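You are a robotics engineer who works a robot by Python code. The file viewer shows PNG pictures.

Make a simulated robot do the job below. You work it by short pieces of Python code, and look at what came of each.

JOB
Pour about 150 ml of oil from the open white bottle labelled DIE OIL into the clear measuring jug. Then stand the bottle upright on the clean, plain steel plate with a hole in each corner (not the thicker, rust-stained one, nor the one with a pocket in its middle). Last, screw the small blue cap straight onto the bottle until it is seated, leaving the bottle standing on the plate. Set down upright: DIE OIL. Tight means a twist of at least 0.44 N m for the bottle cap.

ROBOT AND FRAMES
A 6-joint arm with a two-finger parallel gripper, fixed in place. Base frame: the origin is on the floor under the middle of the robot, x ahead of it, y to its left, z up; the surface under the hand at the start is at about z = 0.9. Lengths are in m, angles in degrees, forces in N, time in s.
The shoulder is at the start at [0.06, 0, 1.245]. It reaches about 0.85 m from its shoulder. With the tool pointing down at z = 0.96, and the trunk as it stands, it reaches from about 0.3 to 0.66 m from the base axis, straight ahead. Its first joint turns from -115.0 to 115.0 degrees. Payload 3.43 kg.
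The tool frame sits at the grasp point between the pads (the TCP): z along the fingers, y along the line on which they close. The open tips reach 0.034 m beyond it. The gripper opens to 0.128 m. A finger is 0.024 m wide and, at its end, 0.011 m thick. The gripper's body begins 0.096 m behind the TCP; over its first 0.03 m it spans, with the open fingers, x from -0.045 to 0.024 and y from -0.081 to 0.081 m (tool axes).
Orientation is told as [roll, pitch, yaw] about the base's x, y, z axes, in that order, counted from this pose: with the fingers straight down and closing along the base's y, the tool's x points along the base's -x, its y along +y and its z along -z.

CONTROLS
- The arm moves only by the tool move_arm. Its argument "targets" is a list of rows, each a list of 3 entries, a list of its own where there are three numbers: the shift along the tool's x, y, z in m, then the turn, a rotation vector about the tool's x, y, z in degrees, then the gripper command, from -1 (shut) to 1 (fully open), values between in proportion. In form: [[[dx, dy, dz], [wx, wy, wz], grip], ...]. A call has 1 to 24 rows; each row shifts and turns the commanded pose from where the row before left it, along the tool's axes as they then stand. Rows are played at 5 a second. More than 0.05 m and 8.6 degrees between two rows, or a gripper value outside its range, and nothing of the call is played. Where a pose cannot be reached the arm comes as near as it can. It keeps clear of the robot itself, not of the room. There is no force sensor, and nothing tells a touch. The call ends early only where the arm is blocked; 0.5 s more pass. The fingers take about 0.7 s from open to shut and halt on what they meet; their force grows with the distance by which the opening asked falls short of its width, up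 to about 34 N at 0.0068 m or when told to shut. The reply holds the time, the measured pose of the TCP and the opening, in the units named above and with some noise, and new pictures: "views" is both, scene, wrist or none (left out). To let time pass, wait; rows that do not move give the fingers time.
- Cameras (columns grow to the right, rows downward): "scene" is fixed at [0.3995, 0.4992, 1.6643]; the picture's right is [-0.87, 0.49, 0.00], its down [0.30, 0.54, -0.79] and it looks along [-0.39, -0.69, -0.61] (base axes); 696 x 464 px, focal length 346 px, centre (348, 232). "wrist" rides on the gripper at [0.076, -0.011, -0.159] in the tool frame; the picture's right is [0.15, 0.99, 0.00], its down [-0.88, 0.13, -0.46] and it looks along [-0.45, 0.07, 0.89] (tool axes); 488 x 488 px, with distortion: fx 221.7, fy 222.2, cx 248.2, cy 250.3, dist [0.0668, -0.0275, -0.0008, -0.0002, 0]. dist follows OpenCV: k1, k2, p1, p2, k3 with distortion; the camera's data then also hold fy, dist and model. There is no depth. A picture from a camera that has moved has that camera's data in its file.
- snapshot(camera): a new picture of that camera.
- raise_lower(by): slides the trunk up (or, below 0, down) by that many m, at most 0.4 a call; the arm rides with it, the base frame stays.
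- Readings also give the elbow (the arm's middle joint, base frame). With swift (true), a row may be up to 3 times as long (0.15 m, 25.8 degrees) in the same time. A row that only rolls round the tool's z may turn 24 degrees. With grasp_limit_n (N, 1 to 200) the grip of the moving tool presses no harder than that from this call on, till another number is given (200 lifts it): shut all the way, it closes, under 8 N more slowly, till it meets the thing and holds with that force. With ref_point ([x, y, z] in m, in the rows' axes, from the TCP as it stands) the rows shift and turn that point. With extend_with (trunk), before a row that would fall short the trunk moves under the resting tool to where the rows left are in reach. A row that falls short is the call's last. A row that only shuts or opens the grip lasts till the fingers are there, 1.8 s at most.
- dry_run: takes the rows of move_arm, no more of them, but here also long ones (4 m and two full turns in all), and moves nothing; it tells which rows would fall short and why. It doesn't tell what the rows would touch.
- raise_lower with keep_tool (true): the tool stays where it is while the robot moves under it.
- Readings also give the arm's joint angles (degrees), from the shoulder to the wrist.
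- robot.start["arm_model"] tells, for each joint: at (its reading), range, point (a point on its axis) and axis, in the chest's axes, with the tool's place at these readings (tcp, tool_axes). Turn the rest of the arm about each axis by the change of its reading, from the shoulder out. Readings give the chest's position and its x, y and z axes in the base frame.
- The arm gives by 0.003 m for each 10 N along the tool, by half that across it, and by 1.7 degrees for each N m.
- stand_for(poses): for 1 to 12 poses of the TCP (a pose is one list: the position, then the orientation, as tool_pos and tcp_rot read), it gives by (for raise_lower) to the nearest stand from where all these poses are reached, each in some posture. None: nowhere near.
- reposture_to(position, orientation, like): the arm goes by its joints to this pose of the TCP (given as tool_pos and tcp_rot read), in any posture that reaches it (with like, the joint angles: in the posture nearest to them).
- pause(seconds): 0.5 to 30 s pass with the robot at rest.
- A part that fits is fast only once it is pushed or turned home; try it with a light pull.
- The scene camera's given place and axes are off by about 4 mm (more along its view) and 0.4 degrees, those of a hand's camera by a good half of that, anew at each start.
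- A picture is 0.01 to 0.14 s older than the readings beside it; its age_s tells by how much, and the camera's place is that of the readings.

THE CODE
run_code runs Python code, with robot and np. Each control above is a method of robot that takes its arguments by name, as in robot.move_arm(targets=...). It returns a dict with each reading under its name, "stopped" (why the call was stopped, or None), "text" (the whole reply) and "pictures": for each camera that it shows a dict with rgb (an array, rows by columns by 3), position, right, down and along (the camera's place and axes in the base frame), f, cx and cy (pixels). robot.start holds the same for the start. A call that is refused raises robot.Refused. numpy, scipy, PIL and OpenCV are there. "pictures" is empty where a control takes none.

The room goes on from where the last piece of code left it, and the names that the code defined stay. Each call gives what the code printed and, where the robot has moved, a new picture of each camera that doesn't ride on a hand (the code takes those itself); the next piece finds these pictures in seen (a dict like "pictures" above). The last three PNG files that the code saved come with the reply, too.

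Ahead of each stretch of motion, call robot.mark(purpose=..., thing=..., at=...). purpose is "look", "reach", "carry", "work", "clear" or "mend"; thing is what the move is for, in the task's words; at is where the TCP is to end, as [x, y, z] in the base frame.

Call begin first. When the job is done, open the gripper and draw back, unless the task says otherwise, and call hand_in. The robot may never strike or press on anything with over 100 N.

Request:
begin()

```text
The code runs in /workdir/runs/start0.
time_s: 0.0
tool_pos: [0.0875, -0.3643, 1.3066]
tcp_rot: [0.1, 0.1, 0.0]
finger_gap: 0.1282
joint angles: [85.8, 5.0, 0.0, 88.0, 0.0, 86.9, -85.8]
elbow: [0.0633, -0.0624, 1.541]
trunk travel left (down, up): [-0.925, 0.065]
chest position: [-0.0002, 0.001, 1.2457]
chest axes: [[1.0, 0.0, 0.0], [0.0, 1.0, 0.0], [0.0, 0.0, 1.0]]
at 0 s; pictures: scene
```

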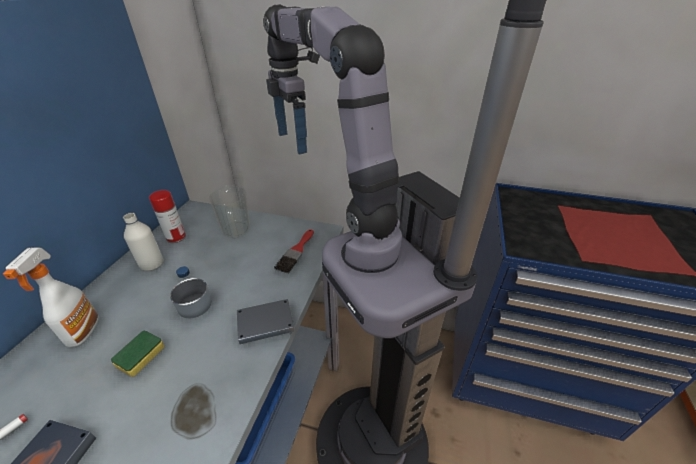

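```python
import json, cv2
from PIL import Image
print({k:v for k,v in robot.start.items() if k not in ('pictures',)})
s=robot.snapshot(camera='scene'); w=robot.snapshot(camera='wrist')
print(s.keys())
for r in (s,w):
    for k,p in r['pictures'].items():
        print(k,{a:b for a,b in p.items() if a!='rgb'})
        Image.fromarray(p['rgb']).resize((p['rgb'].shape[1]*2,p['rgb'].shape[0]*2),Image.LANCZOS).save(k+'.png')
```

```text
{'stopped': None, 'text': 'time_s: 0.0\ntool_pos: [0.0875, -0.3643, 1.3066]\ntcp_rot: [0.1, 0.1, 0.0]\nfinger_gap: 0.1282\njoint angles: [85.8, 5.0, 0.0, 88.0, 0.0, 86.9, -85.8]\nelbow: [0.0633, -0.0624, 1.541]\ntrunk travel left (down, up): [-0.925, 0.065]\nchest position: [-0.0002, 0.001, 1.2457]\nchest axes: [[1.0, 0.0, 0.0], [0.0, 1.0, 0.0], [0.0, 0.0, 1.0]]', 'time_s': 0.0, 'tool_pos': [0.0875, -0.3643, 1.3066], 'tcp_rot': [0.1, 0.1, 0.0], 'finger_gap': 0.1282, 'joint angles': [85.8, 5.0, 0.0, 88.0, 0.0, 86.9, -85.8], 'elbow': [0.0633, -0.0624, 1.541], 'trunk travel left (down, up)': [-0.925, 0.065], 'chest position': [-0.0002, 0.001, 1.2457], 'chest axes': [[1.0, 0.0, 0.0], [0.0, 1.0, 0.0], [0.0, 0.0, 1.0]], 'arm_model': {'at': [85.78, 5.04, 0.0, 88.04, 0.0, 86.92, -85.78], 'range': [[-112.0, 112.0], [-18.0, 155.0], [0.0, 0.0], [2.0, 147.0], [-164.0, 164.0], [-115.0, 115.0], [-172.0, 172.0]], 'point': [[0.06, 0.0, -0.1], [0.06, 0.0, 0.0], [0.0606, -0.0078, 0.0888], [0.0645, -0.0608, 0.2928], [0.0718, -0.1592, 0.3225], [0.0869, -0.3644, 0.3114], [0.0869, -0.3644, 0.2414]], 'axis': [[0.0, 0.0, -1.0], [0.9973, 0.0736, 0.0], [0.0, 0.0, 0.0], [0.9973, 0.0736, 0.0], [0.0735, -0.9958, -0.0538], [0.9973, 0.0736, -0.0001], [-0.0001, 0.0001, -1.0]], 'slides': [False, False, False, False, False, False, False], 'tcp': [0.0869, -0.3644, 0.0604], 'tool_axes':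 [[-1.0, 0.0, 0.0001], [0.0, 1.0, 0.0001], [-0.0001, 0.0001, -1.0]]}}
dict_keys(['stopped', 'text', 'taken', 'pictures'])
scene {'position': array([0.3995, 0.4992, 1.6643]), 'right': array([-0.872 ,  0.4895,  0.    ]), 'down': array([ 0.3007,  0.5356, -0.7891]), 'along': array([-0.3863, -0.6881, -0.6142]), 'f': 345.6, 'cx': 348.0, 'cy': 232.0, 'age_s': 0.093}
wrist {'position': array([ 0.0106, -0.3756,  1.4638]), 'right': array([-1.458e-01,  9.893e-01, -4.000e-04]), 'down': array([0.8812, 0.1301, 0.4547]), 'along': array([ 0.4499,  0.0659, -0.8906]), 'f': 221.7, 'cx': 248.2, 'cy': 250.3, 'fy': 222.2, 'dist': array([ 0.0668, -0.0275, -0.0008, -0.0002,  0.    ]), 'model': 'radial', 'age_s': 0.032}
at 0 s; pictures: scene.png, wrist.png
```

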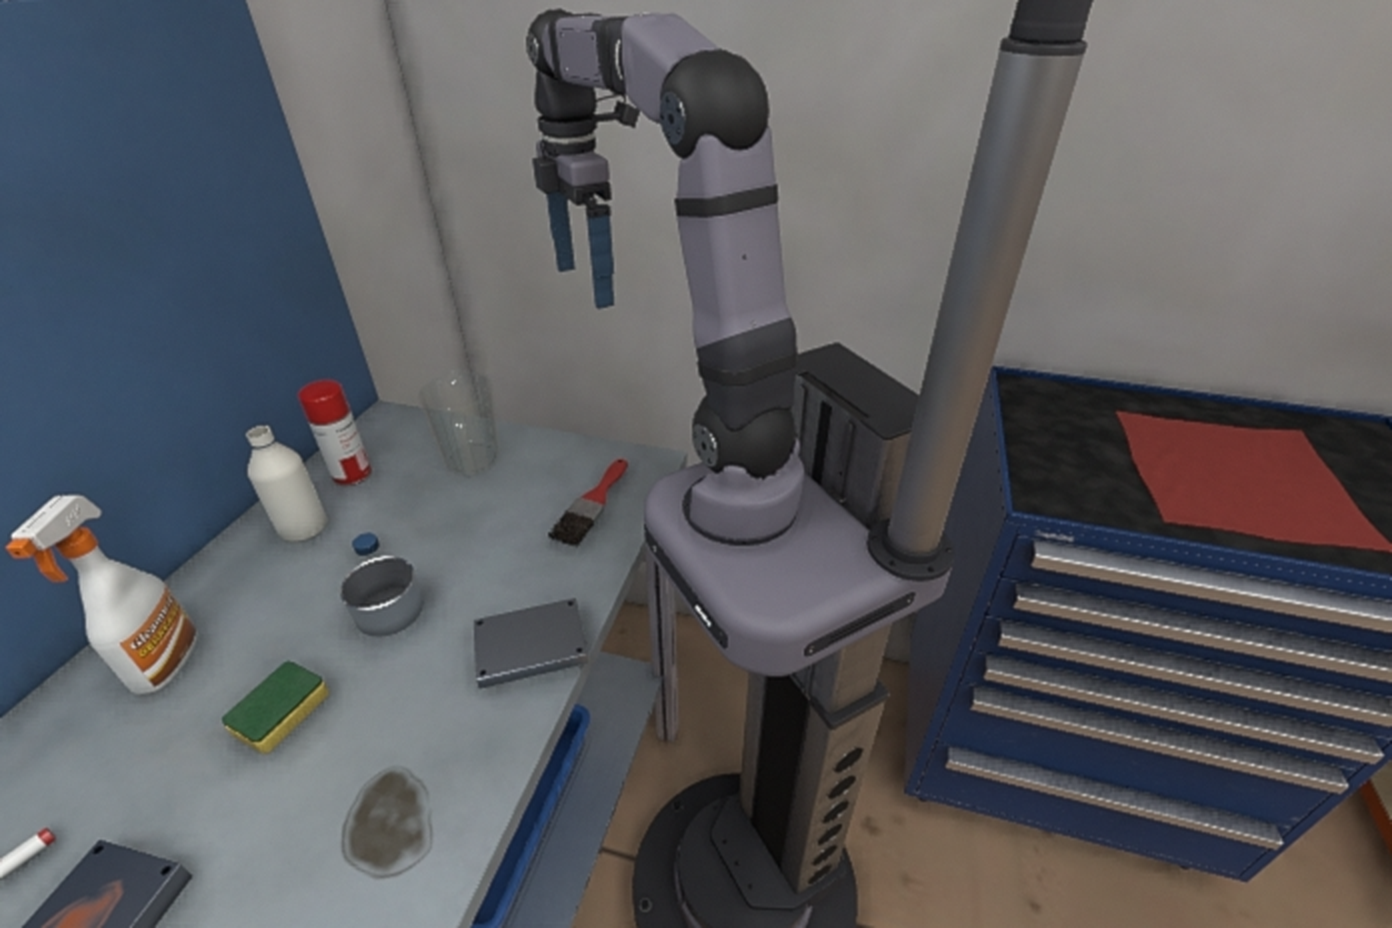

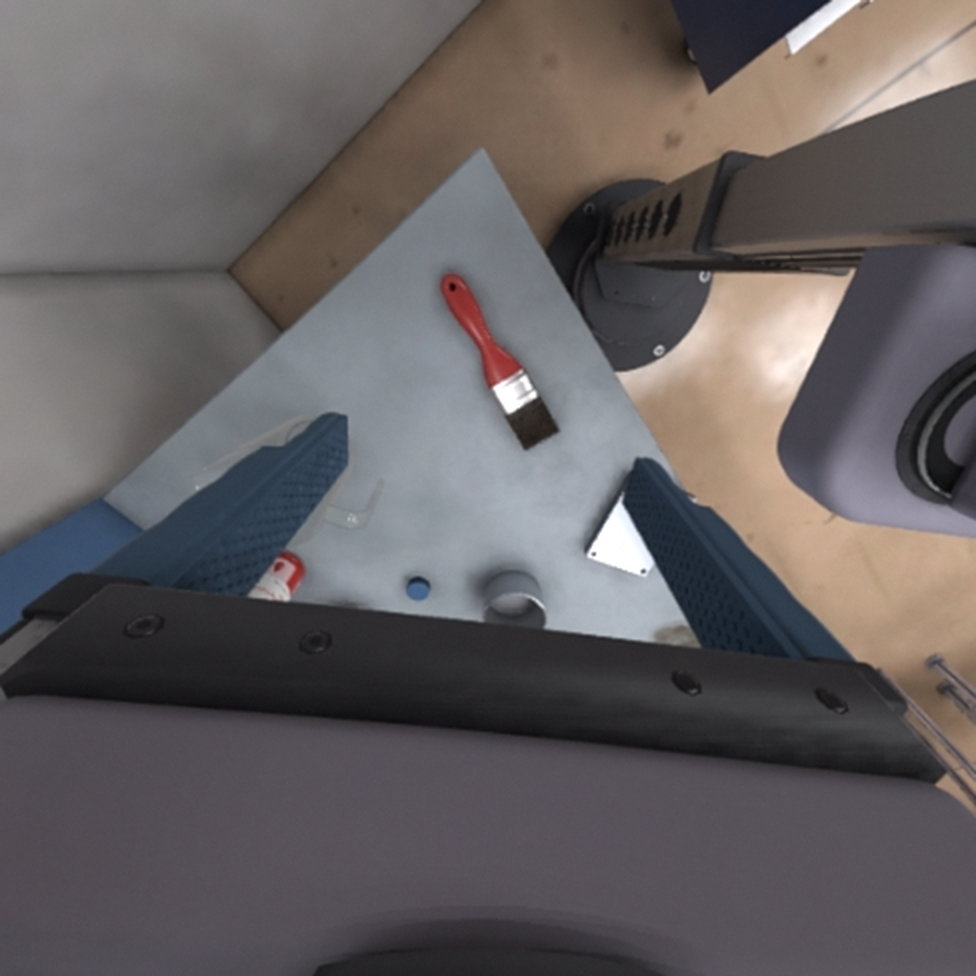

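```python
from scipy.spatial.transform import Rotation as Rot
S0=s['pictures']['scene']; W0=w['pictures']['wrist']
def ray(p,u,v):
    if 'dist' in p:
        K=np.array([[p['f'],0,p['cx']],[0,p['fy'],p['cy']],[0,0,1]])
        x,y=cv2.undistortPoints(np.array([[[u,v]]],float),K,np.array(p['dist']))[0,0]
    else:
        x,y=(u-p['cx'])/p['f'],(v-p['cy'])/p['f']
    d=np.array(p['along'])+x*np.array(p['right'])+y*np.array(p['down'])
    return np.array(p['position']),d/np.linalg.norm(d)
def onz(p,u,v,z):
    o,d=ray(p,u,v); return o+d*(z-o[2])/d[2]
def proj(p,X):
    X=np.atleast_2d(X)-p['position']
    c=np.stack([X@p['right'],X@p['down'],X@p['along']],1)
    if 'dist' in p:
        K=np.array([[p['f'],0,p['cx']],[0,p['fy'],p['cy']],[0,0,1]])
        return cv2.projectPoints(c,np.zeros(3),np.zeros(3),K,np.array(p['dist']))[0][:,0]
    return np.stack([p['cx']+p['f']*c[:,0]/c[:,2],p['cy']+p['f']*c[:,1]/c[:,2]],1)
def tri(*obs):
    A=np.zeros((3,3));b=np.zeros(3);rs=[]
    for p,u,v in obs:
        o,d=ray(p,u,v);M=np.eye(3)-np.outer(d,d);A+=M;b+=M@o;rs.append((o,M))
    X=np.linalg.solve(A,b)
    return X,[round(float(np.linalg.norm(M@(X-o))),4) for o,M in rs]
def crop(p,box,k,name,grid=True):
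    from PIL import ImageDraw
    im=Image.fromarray(p['rgb'] if isinstance(p,dict) else p).crop(box); im=im.resize((im.width*k,im.height*k),Image.BICUBIC)
    d=ImageDraw.Draw(im)
    if grid:
        st=10 if (box[2]-box[0])<160 else 20
        for u in range((box[0]//st+1)*st,box[2],st):
            x=(u-box[0]+.5)*k; d.line([x,0,x,8],fill=(255,255,0)); d.text((x+2,8),str(u),fill=(255,255,0))
        for v in range((box[1]//st+1)*st,box[3],st):
            y=(v-box[1]+.5)*k; d.line([0,y,8,y],fill=(255,255,0)); d.text((10,y-5),str(v),fill=(255,255,0))
    im.save(name); return im
np.set_printoptions(precision=4,suppress=True)
def avg(cam,n=6):
    ps=[robot.snapshot(camera=cam)['pictures'][cam] for i in range(n)]
    p=dict(ps[-1]); p['rgb']=np.mean([q['rgb'].astype(float) for q in ps],0).round().astype(np.uint8)
    for k in ('position','right','down','along'): p[k]=np.mean([q[k] for q in ps],0)
    return p
S0=avg('scene');W0=avg('wrist')
print('cap',tri((S0,183,271),(W0,209,294)))
print('brush hole',tri((S0,310,232.5),(W0,226,143)))
print('plate holes',tri((S0,240,311),(W0,296.5,275.5)),tri((S0,241,336.5),(W0,322,286)))
crop(S0,(110,170,270,330),6,'a.png'); crop(S0,(220,280,320,360),8,'b.png'); crop(W0,(80,190,340,330),5,'c.png')
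```

```text
cap (array([ 0.4679, -0.4345,  0.9006]), [0.0015, 0.0015])
brush hole (array([ 0.0358, -0.4245,  0.8965]), [0.0022, 0.0022])
plate holes (array([ 0.3548, -0.1814,  0.9098]), [0.0023, 0.0023]) (array([ 0.3765, -0.0975,  0.9128]), [0.0007, 0.0007])
at 0 s; pictures: a.png, b.png, c.png
```

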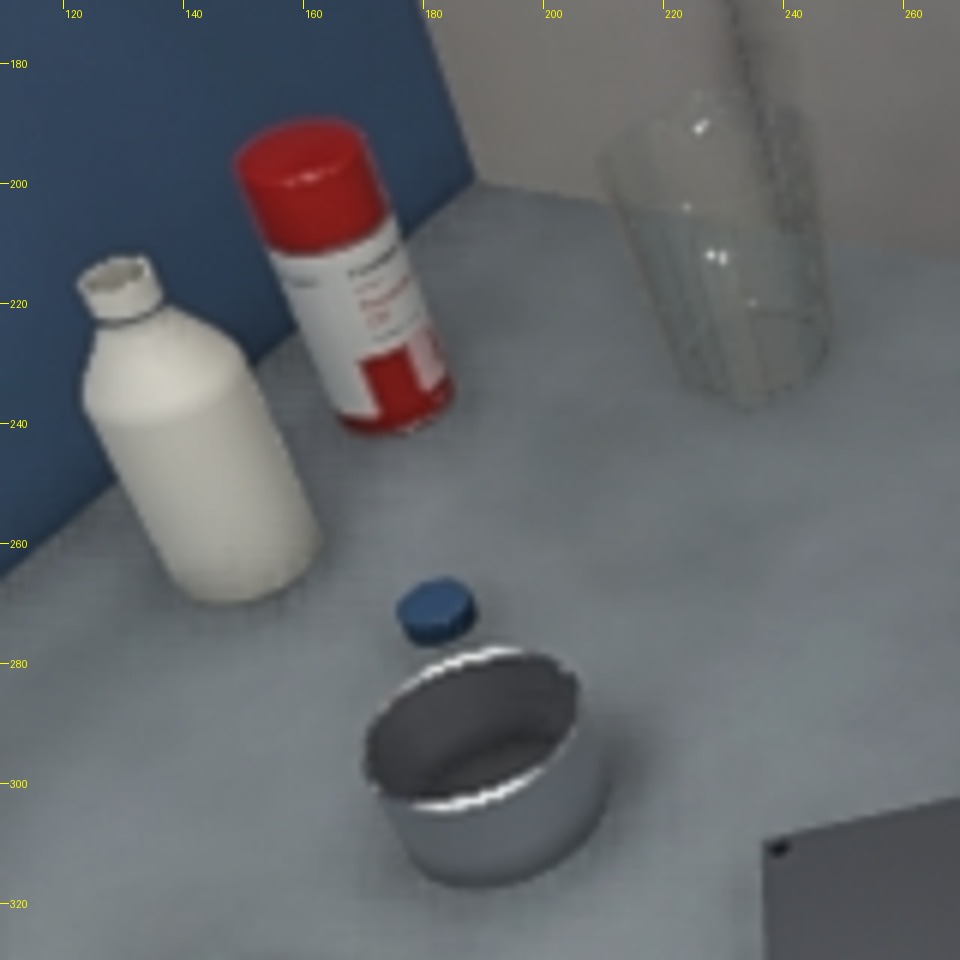

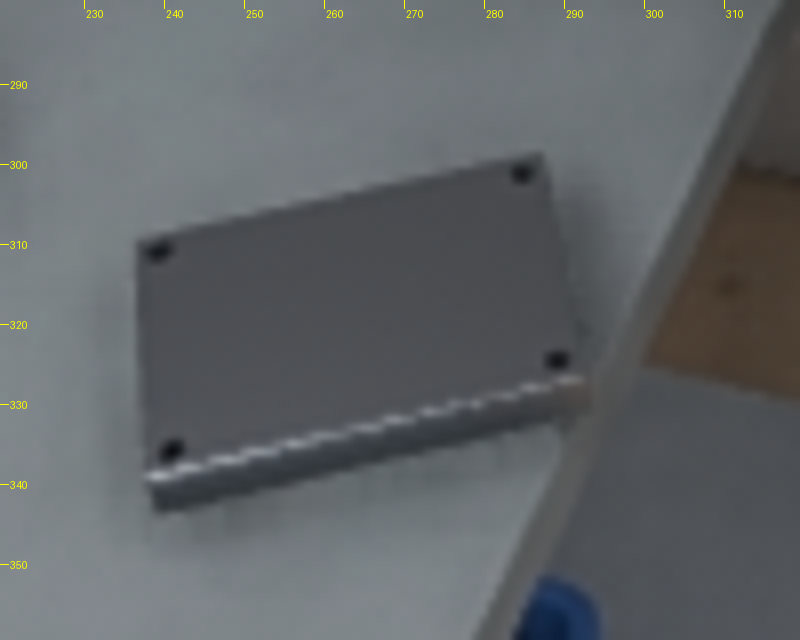

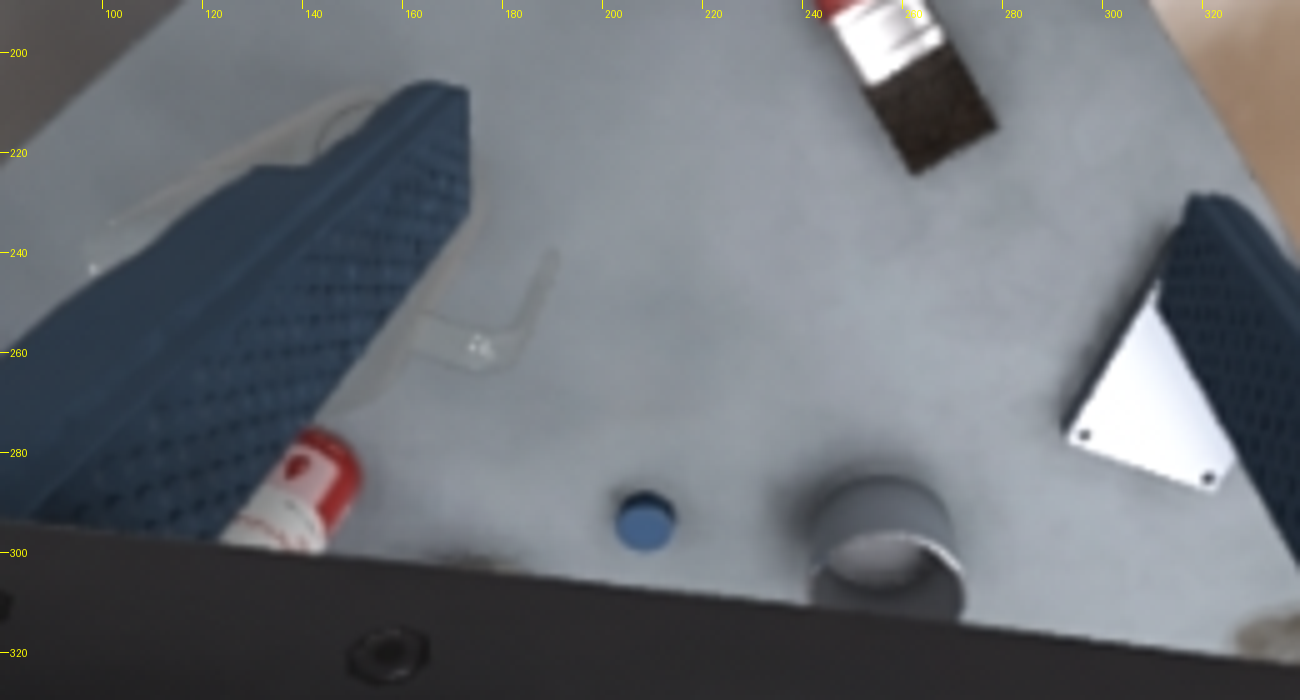

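```python
zt=0.897
for n,(u,v) in dict(bottle=(150,260),can=(175,235.5),jug=(235,226),cup=(193,304),spray=(78,330),sponge=(137,360),tc1=(189,200),tc2=(343,225),te=(237,462),back0=(0,358),h1=(239.3,310.8),h2=(284.7,301),h3=(289,324.4),h4=(241,335.7)).items():
    print(n,onz(S0,u,v,zt if n[0]!='h' else 0.911))
print('corner',tri((S0,343,225),(W0,241,74)), tri((S0,189,200),(W0,52,250)))
crop(S0,(110,200,180,280),12,'a.png')
im=S0['rgb'][170:250,195:265].astype(float); im=np.clip((im-70)*3.5,0,255).astype(np.uint8)
full=S0['rgb'].copy(); full[170:250,195:265]=im
crop(full,(195,170,265,250),12,'b.png')
```

```text
bottle [ 0.5552 -0.5476  0.897 ]
can [ 0.4652 -0.6449  0.897 ]
jug [ 0.2635 -0.5964  0.897 ]
cup [ 0.466  -0.2853  0.897 ]
spray [ 0.7477 -0.342   0.897 ]
sponge [ 0.6174 -0.1683  0.897 ]
tc1 [ 0.3811 -0.8661  0.897 ]
tc2 [-0.0876 -0.4064  0.897 ]
te [0.4627 0.17   0.897 ]
back0 [ 0.9111 -0.3394  0.897 ]
h1 [ 0.3583 -0.1837  0.911 ]
h2 [ 0.2369 -0.1556  0.911 ]
h3 [ 0.2561 -0.0745  0.911 ]
h4 [ 0.3764 -0.1018  0.911 ]
corner (array([-0.0896, -0.4061,  0.8969]), [0.0019, 0.0019]) (array([ 0.3808, -0.8789,  0.8896]), [0.0002, 0.0002])
at 0 s; pictures: a.png, b.png
```

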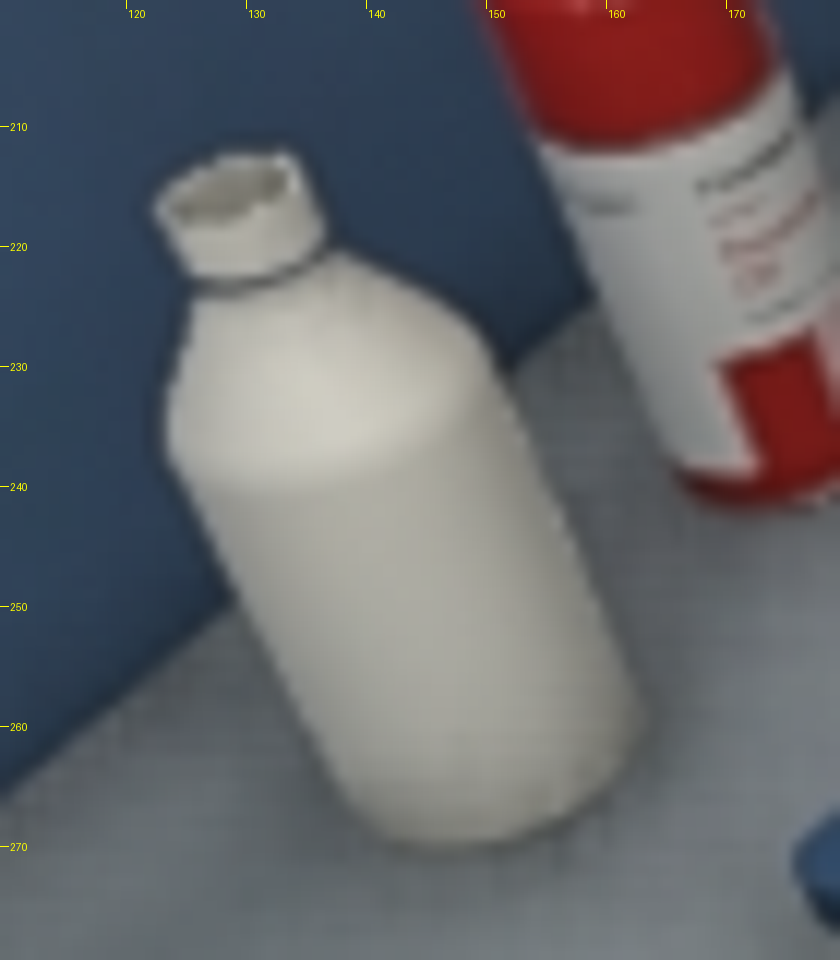

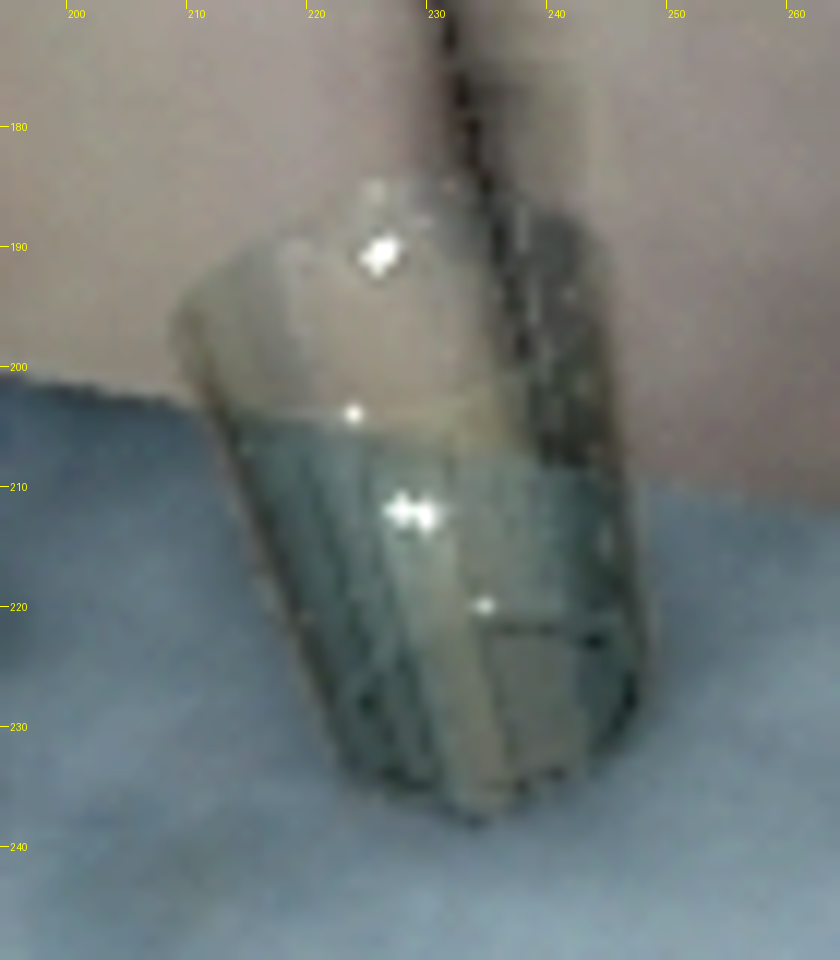

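```python
from scipy.optimize import least_squares
from PIL import ImageDraw
def circ(c,r,z,n=120):
    a=np.linspace(0,2*np.pi,n); return np.stack([c[0]+r*np.cos(a),c[1]+r*np.sin(a),np.full(n,z)],1)
def overlay(p,box,k,name,curves,rgb=None):
    im=crop(p['rgb'] if rgb is None else rgb,box,k,name); d=ImageDraw.Draw(im)
    for C in curves:
        uv=(proj(p,C)-np.array(box[:2])+.5)*k
        d.line([tuple(x) for x in uv],fill=(0,255,0),width=1)
    im.save(name)
def dcurve(p,C,pts):
    uv=proj(p,C); return [np.min(np.linalg.norm(uv-np.array(q),axis=1)) for q in pts]
def dside(p,c,r0,z0,r1,z1,pts):
    # signed distance of pts to convex hull of two circles
    uv=np.vstack([proj(p,circ(c,r0,z0)),proj(p,circ(c,r1,z1))]).astype(np.float32)
    h=cv2.convexHull(uv)
    return [cv2.pointPolygonTest(h,(float(q[0]),float(q[1])),True) for q in pts]
def px(pts,box,k): return [(box[0]+x/k-.5,box[1]+y/k-.5) for x,y in pts]
bb=(110,200,180,280)
body=px([(168,450),(235,590),(335,785),(390,835),(460,850),(540,830),(610,785),(645,720),(575,540),(505,385)],bb,12)
sh=px([(210,485),(290,495),(380,470),(460,410)],bb,12)
neck=px([(153,205),(185,172),(240,152),(292,150),(190,278),(328,225)],bb,12)
def f(x):
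    return dside(S0,x[:2],x[2],zt,x[2],x[3],body)+list(np.array(dcurve(S0,circ(x[:2],x[2],x[3],600),sh))*.5)+dside(S0,x[:2],x[4],x[5]-0.03,x[4],x[5],neck)
r=least_squares(f,[.555,-.548,.037,1.0,.016,1.06],diff_step=1e-3); print(r.x,r.fun); B=r.x
overlay(S0,bb,12,'a.png',[circ(B,B[2],zt),circ(B,B[2],B[3]),circ(B,B[4],B[5]),circ(B,B[4],B[5]-.02)])
jb=(195,170,265,250)
jp=px([(172,325),(200,285),(280,228),(560,210),(605,255),(215,420),(275,590),(345,765),(400,795),(560,785),(630,735),(650,680),(632,480)],jb,12)
def f(x): return dside(S0,x[:2],x[2],zt,x[3],x[4],jp)
r=least_squares(f,[.263,-.596,.045,.06,1.03],diff_step=1e-3); print(r.x,r.fun); J=r.x
overlay(S0,jb,12,'b.png',[circ(J,J[2],zt),circ(J,J[3],J[4])],full)
overlay(W0,(80,190,220,330),6,'c.png',[circ(J,J[2],zt),circ(J,J[3],J[4]),circ(B,B[2],zt)])
```

```text
[ 0.5532 -0.534   0.0371  1.0184  0.0162  1.0842] [ 0.0703 -0.1816 -0.1667  0.6033 -0.1809 -0.2629 -0.1068  0.2075 -0.1159
 -0.0018  0.0712  0.1664  0.0951  0.2807 -0.134   0.1569  0.0932 -0.3315
  0.0746  0.1864]
[ 0.2647 -0.5794  0.0465  0.0589  1.0434] [-0.3904  0.2902  0.1055 -0.221  -0.064   0.5242 -0.1323 -0.2944  0.0736
 -0.1255  0.1834  0.2213 -0.1149]
at 0 s; pictures: a.png, b.png, c.png
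```

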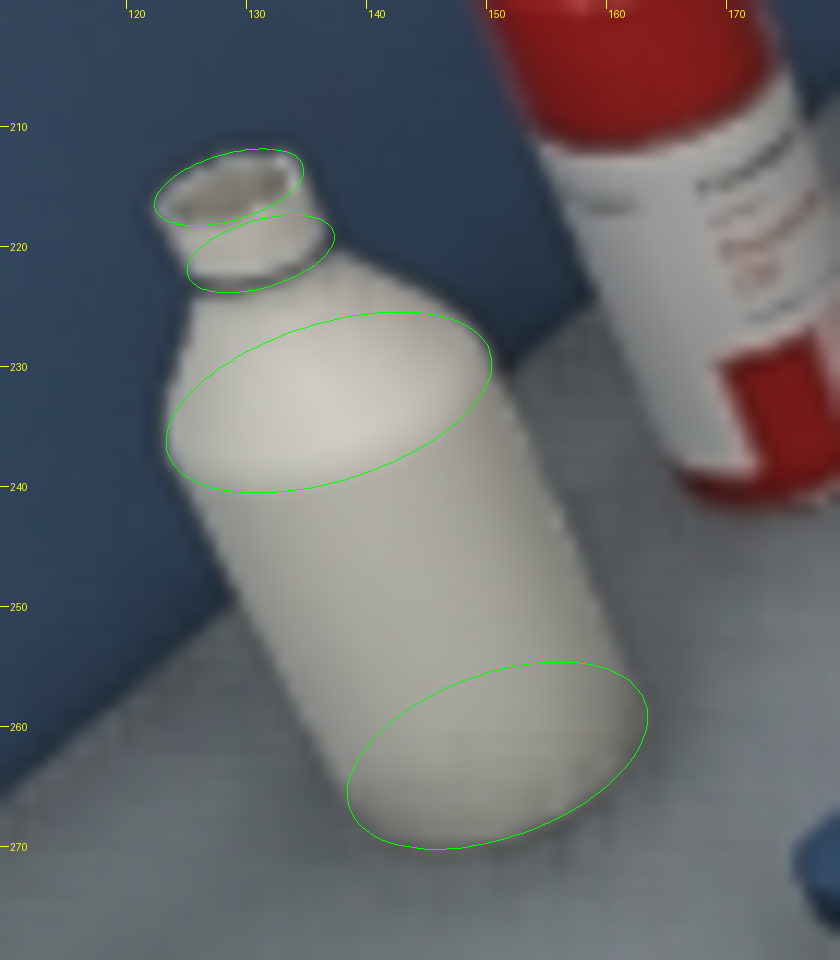

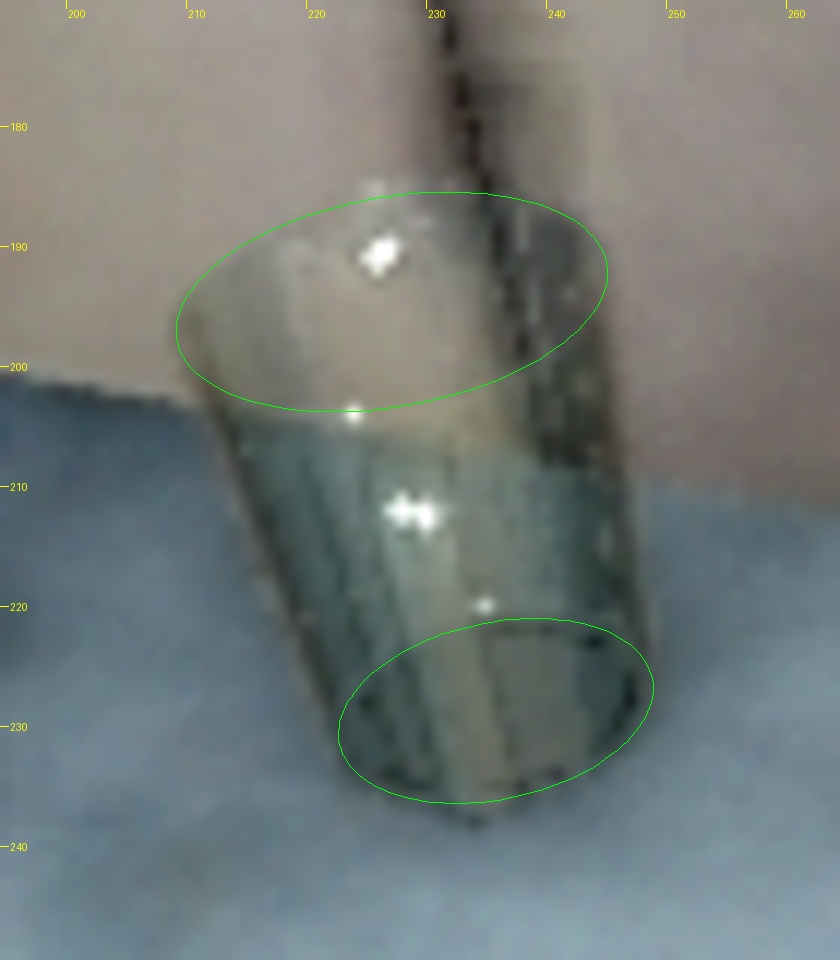

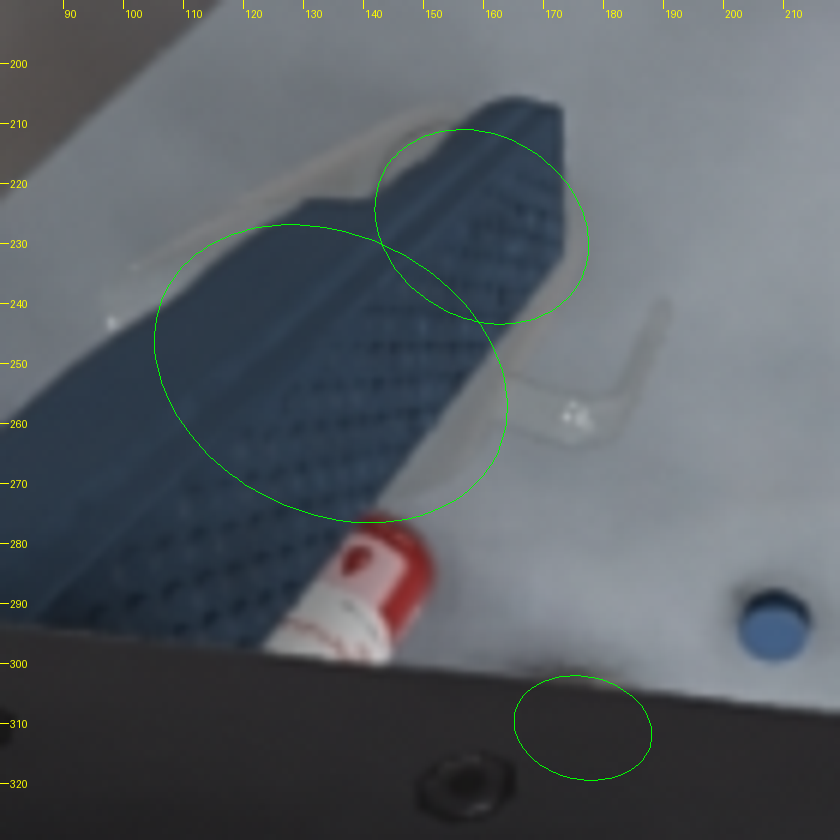

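```python
AM=robot.start['arm_model']; Q0=np.array(AM['at']); PT=np.array(AM['point']); AX=np.array(AM['axis']); RNG=np.array(AM['range'])
CH=np.array([0,0.0,1.2457])
R0=np.array([[-1,0,0],[0,1,0],[0,0,-1.]])
def fk(q,ch=None,allp=False):
    ch=CH if ch is None else ch
    R=np.eye(3);t=np.zeros(3);pts=[]
    for i in range(7):
        pts.append(R@PT[i]+t+ch)
        if i==2: continue
        Ri=Rot.from_rotvec(AX[i]/np.linalg.norm(AX[i])*np.radians(q[i]-Q0[i])).as_matrix()
        t=t+R@(PT[i]-Ri@PT[i]); R=R@Ri
    p=R@np.array(AM['tcp'])+t+ch; Rt=R@np.array(AM['tool_axes']).T
    Rt=Rot.from_matrix(Rt).as_matrix()
    return (p,Rt,np.array(pts)) if allp else (p,Rt)
IDX=[0,1,3,4,5,6]
def ik(p,R,q0,ch=None):
    def f(x):
        q=np.zeros(7);q[IDX]=x;pp,RR=fk(q,ch)
        return np.r_[(pp-p),0.2*Rot.from_matrix(RR@R.T).as_rotvec()]
    r=least_squares(f,np.array(q0,float)[IDX],method='lm'); q=np.zeros(7);q[IDX]=r.x
    return q,np.linalg.norm(r.fun)
def rpy2R(rpy): return Rot.from_euler('xyz',rpy,degrees=True).as_matrix()@R0
def R2rpy(R): return Rot.from_matrix(R@R0.T).as_euler('xyz',degrees=True)
def side(az,tilt,roll=0):
    a,t=np.radians([az,tilt]); z=np.array([np.cos(a)*np.cos(t),np.sin(a)*np.cos(t),-np.sin(t)])
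    x=np.array([np.cos(a)*np.sin(t),np.sin(a)*np.sin(t),np.cos(t)]); R=np.stack([x,np.cross(z,x),z],1)
    return R@Rot.from_euler('z',roll,degrees=True).as_matrix()
bot=np.array([0.553,-0.538]); jug=np.array([0.259,-0.590]); plate=np.array([0.305,-0.128])
for tilt in (20,30):
  for az in (-60,-68):
    q,e=ik(np.r_[bot,0.975],side(az,tilt),[42,80,0,55,140,35,30]); print('grasp',tilt,az,q.round(0),e,fk(q,allp=True)[2][[3,5]].round(3).tolist())
    q,e=ik(np.r_[bot,0.975],side(az,tilt),[42,80,0,55,-140,35,30]); print('grasp',tilt,az,q.round(0),e)
  for az in (-85,-95,-105):
    q,e=ik(np.r_[plate,0.99],side(az,tilt),[-22,60,0,110,70,65,0]); print('plate',tilt,az,q.round(0),e,fk(q,allp=True)[2][[3,5]].round(3).tolist())
print(robot.dry_run.__doc__)
```

```text
grasp 20 -60 [ 42.  76.   0.  69. 209.  37. -18.] 3.555994099624658e-16 [[0.281, -0.197, 1.286], [0.435, -0.334, 1.061]]
grasp 20 -60 [  42.   76.    0.   69. -151.   37.  -18.] 1.2060995090784784e-16
grasp 20 -68 [ 38.  78.   0.  63. 228.  39. -30.] 1.6574895007307287e-16 [[0.294, -0.184, 1.274], [0.465, -0.319, 1.061]]
grasp 20 -68 [  38.   78.    0.   63. -132.   39.  -30.] 4.709697809181511e-16
plate 20 -85 [-25.  57.   0. 134. -73.  67.  10.] 1.3438864844399267e-16 [[0.301, 0.115, 1.38], [0.284, 0.107, 1.076]]
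plate 20 -95 [-22.  57.   0. 126. -64.  69.   3.] 3.4701749601889385e-16 [[0.308, 0.1, 1.38], [0.326, 0.107, 1.076]]
plate 20 -105 [-18.  57.   0. 119. -56.  72.  -3.] 2.0299548240641592e-16 [[0.316, 0.083, 1.376], [0.366, 0.1, 1.076]]
grasp 30 -60 [ 42.  72.   0.  67. 222.  23. -31.] 2.8495189343301634e-16 [[0.277, -0.197, 1.305], [0.444, -0.35, 1.101]]
grasp 30 -60 [  42.   72.    0.   67. -138.   23.  -31.] 2.7921264004943517e-16
grasp 30 -68 [ 39.  74.   0.  62. 245.  27. -47.] 4.678963594140334e-16 [[0.289, -0.187, 1.293], [0.472, -0.336, 1.101]]
grasp 30 -68 [  39.   74.    0.   62. -115.   27.  -47.] 1.4790267969792722e-16
plate 30 -85 [-21.  48.   0. 139. -77.  58.   7.] 2.0027228736507457e-16 [[0.286, 0.088, 1.421], [0.286, 0.089, 1.116]]
plate 30 -95 [-19.  48.   0. 132. -67.  60.   0.] 3.278124395319926e-16 [[0.291, 0.078, 1.419], [0.324, 0.089, 1.116]]
plate 30 -105 [-15.  49.   0. 125. -57.  63.  -5.] 3.50436177377552e-16 [[0.299, 0.065, 1.414], [0.361, 0.082, 1.116]]
None
at 0 s; pictures: none, as the robot has not moved
```

```python
from scipy.spatial.transform import Slerp
last=robot.start
cmdp=np.array(last['tool_pos']); cmdR=rpy2R(last['tcp_rot']); cmdp,cmdR=fk(Q0)[0],fk(Q0)[1]
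print(cmdp,R2rpy(cmdR))
def mkrows(poses,grips,p=None,R=None):
    p=cmdp if p is None else p; R=cmdR if R is None else R
    rows=[]
    if np.isscalar(grips): grips=[grips]*len(poses)
    for (p2,R2),g in zip(poses,grips):
        rows.append([(R.T@(p2-p)).tolist(),Rot.from_matrix(R.T@R2).as_rotvec(degrees=True).tolist(),float(g)]); p,R=p2,R2
    return rows
def resample(fn,vmax=0.04,wmax=7.5,ease=True,n=None):
    ss=np.linspace(0,1,201); P=[fn(s) for s in ss]
    d=[max(np.linalg.norm(b[0]-a[0])/vmax,np.degrees(Rot.from_matrix(a[1].T@b[1]).magnitude())/wmax) for a,b in zip(P[:-1],P[1:])]
    c=np.r_[0,np.cumsum(d)]; L=c[-1]
    if n is None: n=int(np.ceil(L+(2 if ease else 0)))
    n=max(n,1)
    w=np.ones(n)
    if ease and n>=4: w[0]=w[-1]=0.3; w[1]=w[-2]=0.72
    t=np.cumsum(w)/w.sum()*L
    return [fn(float(np.interp(x,c,ss))) for x in t]
def line(a,b):
    sl=Slerp([0,1],Rot.from_matrix([a[1],b[1]]))
    return lambda s:(a[0]+(b[0]-a[0])*s,sl(np.clip(s,0,1)).as_matrix())
def bez(pts,Rfn):
    pts=np.array(pts,float)
    def fn(s):
        P=pts.copy()
        while len(P)>1: P=P[:-1]*(1-s)+P[1:]*s
        return P[0],Rfn(s)
    return fn
def track(poses,q,show=True,ch=None):
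    out=[]
    for p,R in poses:
        q,e=ik(p,R,q,ch); out.append(q)
        if show: print(p.round(3),R[:,2].round(2),q[IDX].round(0),'ERR' if e>1e-4 else '', 'LIM' if ((q<RNG[:,0]-1e-6)|(q>RNG[:,1]+1e-6)).any() else '')
    return np.array(out)
TILT=22; Rg=side(-64,TILT); pg=np.r_[bot,0.972]
ppre=pg-0.15*Rg[:,2]+np.array([0,0,0.02])
qpre,e=ik(ppre,Rg,[40,70,0,80,-135,40,-25]); print(qpre)
print('joint'); P=resample(lambda s:fk(Q0+(qpre-Q0)*s)); track(P,Q0)
print('cart'); P2=resample(line((cmdp,cmdR),(ppre,Rg))); track(P2,Q0)
```

```text
[ 0.0869 -0.3644  1.3061] [0.0057 0.0057 0.    ]
[  31.7159   49.2265    0.      110.0175 -140.4699   51.093   -14.0776]
joint
[ 0.083 -0.367  1.3  ] [-0.04  0.   -1.  ] [ 85.   6.  88.  -2.  86. -85.]  
[ 0.074 -0.372  1.287] [-0.13  0.01 -0.99] [ 83.   7.  89.  -7.  85. -82.]  
[ 0.062 -0.382  1.272] [-0.26  0.01 -0.97] [ 80.  10.  90. -15.  83. -78.]  
[ 0.053 -0.394  1.26 ] [-0.38 -0.02 -0.92] [ 77.  12.  92. -22.  81. -74.]  
[ 0.047 -0.407  1.251] [-0.49 -0.06 -0.87] [ 74.  14.  93. -30.  79. -71.]  
[ 0.046 -0.423  1.245] [-0.58 -0.12 -0.81] [ 72.  17.  94. -37.  78. -67.]  
[ 0.049 -0.44   1.24 ] [-0.65 -0.19 -0.74] [ 69.  19.  95. -44.  76. -63.]  
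[ 0.058 -0.459  1.236] [-0.7  -0.28 -0.66] [ 66.  21.  96. -51.  74. -60.]  
[ 0.072 -0.477  1.233] [-0.72 -0.37 -0.59] [ 63.  23.  97. -58.  72. -56.]  
[ 0.091 -0.494  1.23 ] [-0.72 -0.47 -0.52] [ 61.  25.  98. -65.  70. -53.]  
[ 0.115 -0.509  1.225] [-0.69 -0.57 -0.45] [ 58.  28.  99. -72.  69. -49.]  
[ 0.143 -0.522  1.22 ] [-0.64 -0.66 -0.39] [ 56.  30. 100. -78.  67. -46.]  
[ 0.175 -0.531  1.212] [-0.57 -0.74 -0.34] [ 53.  32. 101. -85.  65. -42.]  
[ 0.21  -0.537  1.202] [-0.49 -0.82 -0.31] [ 51.  34. 102. -91.  64. -39.]  
[ 0.247 -0.539  1.191] [-0.39 -0.88 -0.28] [ 48.  36. 103. -98.  62. -36.]  
[ 0.284 -0.536  1.177] [-0.28 -0.92 -0.26] [  46.   38.  104. -104.   60.  -33.]  
[ 0.32  -0.528  1.162] [-0.17 -0.95 -0.25] [  44.   39.  105. -109.   59.  -30.]  
[ 0.355 -0.517  1.146] [-0.07 -0.96 -0.26] [  42.   41.  106. -115.   58.  -27.]  
[ 0.387 -0.502  1.128] [ 0.04 -0.96 -0.27] [  39.   43.  107. -120.   56.  -24.]  
[ 0.417 -0.484  1.109] [ 0.14 -0.95 -0.29] [  37.   45.  108. -126.   55.  -22.]  
[ 0.445 -0.463  1.09 ] [ 0.24 -0.92 -0.31] [  36.   46.  108. -131.   54.  -19.]  
[ 0.47  -0.44   1.069] [ 0.33 -0.88 -0.34] [  34.   48.  109. -136.   52.  -17.]  
[ 0.486 -0.421  1.054] [ 0.38 -0.85 -0.36] [  32.   49.  110. -139.   51.  -15.]  
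[ 0.492 -0.413  1.048] [ 0.41 -0.83 -0.37] [  32.   49.  110. -140.   51.  -14.]  
cart
[ 0.094 -0.365  1.302] [-0.01 -0.02 -1.  ] [ 84.   4.  90.  -1.  85. -86.]  
[ 0.11  -0.367  1.292] [-0.04 -0.07 -1.  ] [ 80.   3.  93.  -3.  80. -86.]  
[ 0.132 -0.37   1.277] [-0.07 -0.14 -0.99] [ 75.   1.  98.  -6.  74. -85.]  
[ 0.155 -0.373  1.263] [-0.09 -0.21 -0.97] [ 70.   1. 103. -10.  67. -84.]  
[ 0.177 -0.375  1.249] [-0.11 -0.28 -0.95] [ 65.   0. 107. -14.  61. -82.]  
[ 0.2   -0.378  1.234] [-0.11 -0.36 -0.93] [ 60.   1. 110. -20.  56. -79.]  
[ 0.222 -0.381  1.22 ] [-0.11 -0.43 -0.9 ] [ 55.   2. 113. -26.  50. -75.]  
[ 0.245 -0.383  1.206] [-0.11 -0.49 -0.86] [ 51.   3. 116. -33.  46. -70.]  
[ 0.267 -0.386  1.191] [-0.09 -0.56 -0.82] [ 47.   6. 118. -42.  42. -64.]  
[ 0.289 -0.389  1.177] [-0.06 -0.62 -0.78] [ 44.   9. 120. -52.  38. -57.]  
[ 0.312 -0.391  1.163] [-0.03 -0.67 -0.74] [ 41.  12. 121. -64.  36. -49.]  
[ 0.334 -0.394  1.149] [ 0.01 -0.72 -0.69] [ 38.  16. 121. -76.  36. -40.]  
[ 0.357 -0.397  1.134] [ 0.05 -0.76 -0.64] [ 36.  20. 121. -88.  36. -32.]  
[ 0.379 -0.399  1.12 ] [ 0.1 -0.8 -0.6] [  34.   25.  121. -100.   38.  -25.]  
[ 0.402 -0.402  1.106] [ 0.16 -0.82 -0.55] [  33.   30.  120. -110.   40.  -20.]  
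[ 0.424 -0.405  1.091] [ 0.21 -0.84 -0.5 ] [  32.   34.  118. -119.   43.  -16.]  
[ 0.447 -0.408  1.077] [ 0.28 -0.85 -0.46] [  32.   39.  116. -127.   46.  -14.]  
[ 0.469 -0.41   1.063] [ 0.34 -0.84 -0.41] [  32.   44.  113. -134.   49.  -13.]  
[ 0.485 -0.412  1.052] [ 0.39 -0.84 -0.39] [  32.   48.  111. -139.   50.  -14.]  
[ 0.492 -0.413  1.048] [ 0.41 -0.83 -0.37] [  32.   49.  110. -140.   51.  -14.]
at 0 s; pictures: none, as the robot has not moved
```

```python
Rt0=rpy2R(robot.start['tcp_rot']); pt0=np.array(robot.start['tool_pos'])
CAMp=cmdR.T@(W0['position']-cmdp); CAMR=cmdR.T@np.stack([W0['right'],W0['down'],W0['along']],1); print(CAMp,CAMR.T)
def camat(p,R):
    c=dict(W0); c['position']=p+R@CAMp; M=R@CAMR; c['right'],c['down'],c['along']=M.T; return c
for i,(p,R) in enumerate(P2):
    c=camat(p,R); print(i,proj(c,[[*jug,0.897],[*jug,1.043],[*bot,0.897],[*bot,1.083],[0.468,-0.4345,0.91]]).round(0).tolist())
d=robot.dry_run(targets=mkrows(P2,1)); print(d['text'])
```

```text
[ 0.0763 -0.0112 -0.1577] [[ 0.1458  0.9893  0.0005]
 [-0.8812  0.1301 -0.4548]
 [-0.45    0.0658  0.8906]]
0 [[157.0, 223.0], [129.0, 246.0], [173.0, 310.0], [149.0, 362.0], [207.0, 297.0]]
1 [[160.0, 217.0], [130.0, 237.0], [169.0, 309.0], [138.0, 361.0], [205.0, 298.0]]
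2 [[167.0, 209.0], [132.0, 222.0], [163.0, 306.0], [123.0, 356.0], [201.0, 298.0]]
3 [[175.0, 202.0], [138.0, 208.0], [157.0, 302.0], [108.0, 348.0], [198.0, 298.0]]
4 [[184.0, 195.0], [146.0, 193.0], [153.0, 297.0], [95.0, 338.0], [196.0, 297.0]]
5 [[196.0, 189.0], [158.0, 179.0], [150.0, 291.0], [84.0, 324.0], [194.0, 295.0]]
6 [[209.0, 184.0], [173.0, 166.0], [148.0, 284.0], [75.0, 308.0], [193.0, 294.0]]
7 [[223.0, 181.0], [191.0, 154.0], [148.0, 277.0], [69.0, 290.0], [193.0, 291.0]]
8 [[239.0, 180.0], [211.0, 145.0], [149.0, 269.0], [67.0, 270.0], [194.0, 289.0]]
9 [[255.0, 181.0], [234.0, 138.0], [153.0, 262.0], [69.0, 249.0], [197.0, 287.0]]
10 [[272.0, 184.0], [259.0, 134.0], [157.0, 255.0], [76.0, 228.0], [200.0, 285.0]]
11 [[290.0, 189.0], [286.0, 133.0], [164.0, 248.0], [87.0, 207.0], [204.0, 284.0]]
12 [[308.0, 197.0], [315.0, 136.0], [172.0, 243.0], [102.0, 187.0], [210.0, 284.0]]
13 [[327.0, 207.0], [346.0, 142.0], [181.0, 239.0], [121.0, 170.0], [216.0, 285.0]]
14 [[346.0, 220.0], [378.0, 152.0], [192.0, 236.0], [143.0, 155.0], [223.0, 287.0]]
15 [[365.0, 237.0], [412.0, 167.0], [203.0, 235.0], [168.0, 143.0], [231.0, 291.0]]
16 [[384.0, 256.0], [448.0, 187.0], [215.0, 236.0], [197.0, 134.0], [239.0, 296.0]]
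17 [[404.0, 280.0], [486.0, 212.0], [228.0, 239.0], [227.0, 129.0], [248.0, 304.0]]
18 [[419.0, 300.0], [515.0, 234.0], [237.0, 243.0], [250.0, 128.0], [255.0, 312.0]]
19 [[425.0, 309.0], [528.0, 245.0], [241.0, 245.0], [260.0, 128.0], [258.0, 315.0]]
every row is in reach
at 0 s; pictures: scene
```

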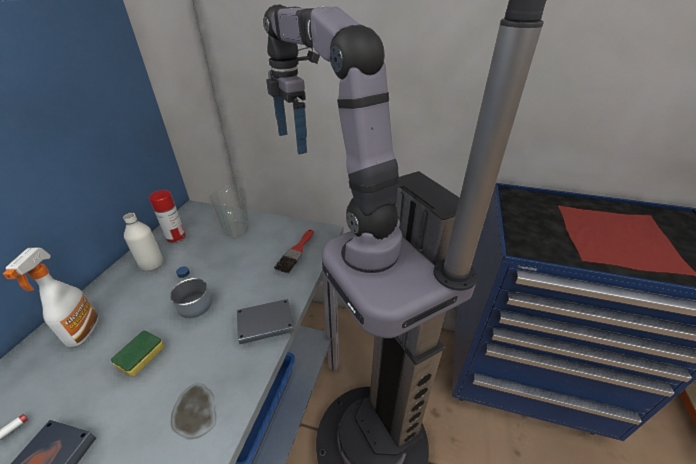

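```python
def go(poses,grips,**kw):
    global cmdp,cmdR,last
    if np.isscalar(grips): grips=[grips]*len(poses)
    for i in range(0,len(poses),24):
        ch=poses[i:i+24]
        last=robot.move_arm(targets=mkrows(ch,grips[i:i+24]),**kw)
        cmdp,cmdR=ch[-1]
        if last['stopped']:
            print('STOPPED',last['text']); break
    mp=np.array(last['tool_pos']); mR=rpy2R(last['tcp_rot'])
    print('t',last['time_s'],'pos',mp,'err mm',((mp-cmdp)*1000).round(1),'rot err(tool)',Rot.from_matrix(cmdR.T@mR).as_rotvec(degrees=True).round(2),'gap',last['finger_gap'],'q',last['joint angles'],'chest',last['chest position'])
    return last
def big(p,name,k=2): Image.fromarray(p['rgb']).resize((p['rgb'].shape[1]*k,p['rgb'].shape[0]*k),Image.LANCZOS).save(name)
robot.mark(purpose='reach',thing='DIE OIL bottle',at=pg.tolist())
mid=P2[12]
go(resample(line((cmdp,cmdR),mid)),1)
W1=avg('wrist'); big(W1,'a.png')
print(last['text'])
```

```text
t 3.5 pos [ 0.3565 -0.3942  1.1325] err mm [-0.3  2.6 -1.8] rot err(tool) [ 0.17 -0.21  0.06] gap 0.1282 q [35.6, 19.9, 0.0, 122.0, -88.5, 36.0, -31.4] chest [-0.0002, 0.001, 1.2457]
time_s: 3.5
tool_pos: [0.3565, -0.3942, 1.1325]
tcp_rot: [-24.3, 44.8, 61.4]
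finger_gap: 0.1282
joint angles: [35.6, 19.9, 0.0, 122.0, -88.5, 36.0, -31.4]
elbow: [0.1647, -0.0803, 1.5126]
joints allow a turn about the tool's z of: [200.0, -140.0]
trunk travel left (down, up): [-0.925, 0.065]
chest position: [-0.0002, 0.001, 1.2457]
chest axes: [[1.0, 0.0, 0.0], [0.0, 1.0, 0.0], [0.0, 0.0, 1.0]]
at 4 s; pictures: scene, a.png
```

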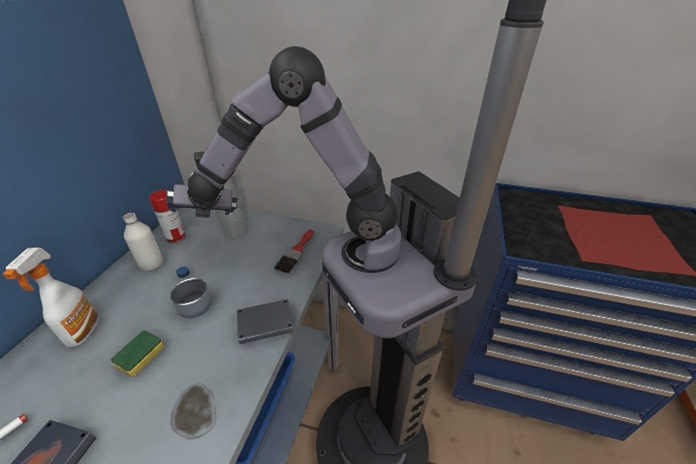

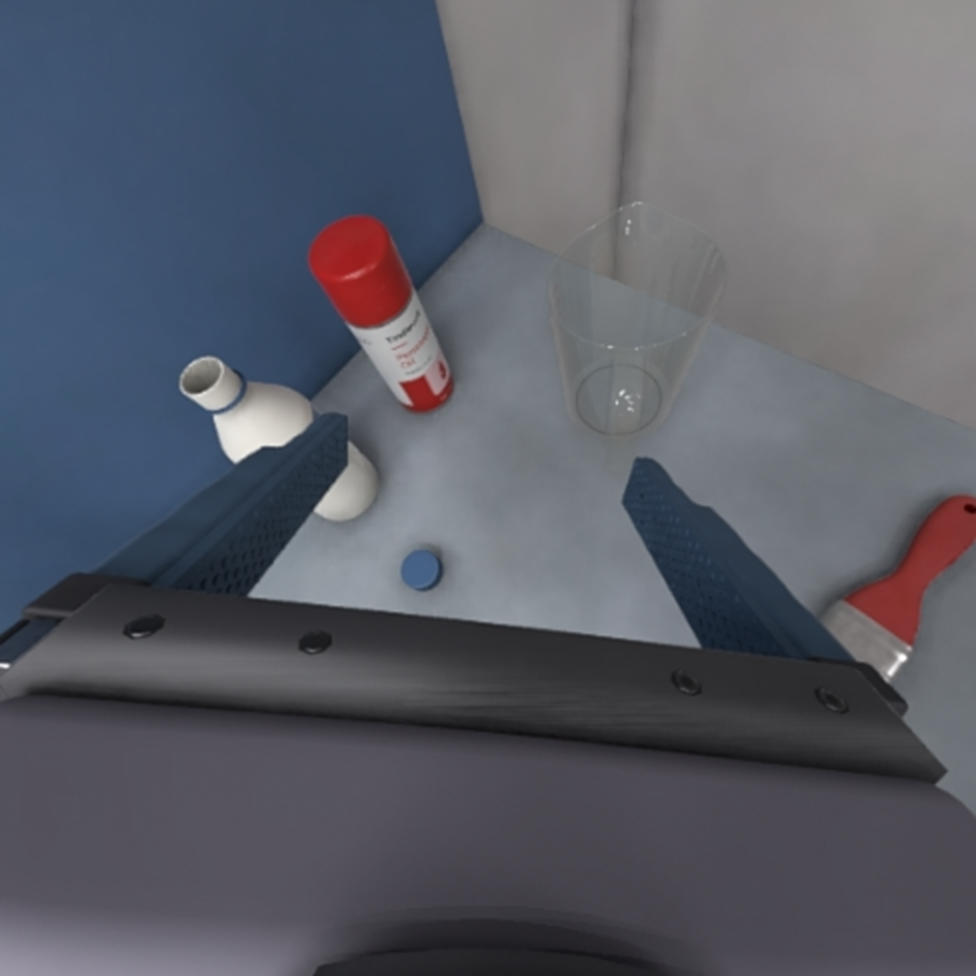

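```python
def enh(rgb,box,gain=3):
    f=rgb.copy(); a=rgb[box[1]:box[3],box[0]:box[2]].astype(float); m=a.mean((0,1))
    f[box[1]:box[3],box[0]:box[2]]=np.clip((a-m)*gain+128,0,255); return f
jb=(260,90,380,240)
overlay(W1,jb,7,'a.png',[circ(jug,0.0465,zt),circ(jug,0.059,1.043)],enh(W1['rgb'],jb,4))
crop(enh(W1['rgb'],jb,4),jb,7,'b.png')
crop(W1,(80,165,230,305),7,'c.png')
```

```text
at 4 s; pictures: a.png, b.png, c.png
```

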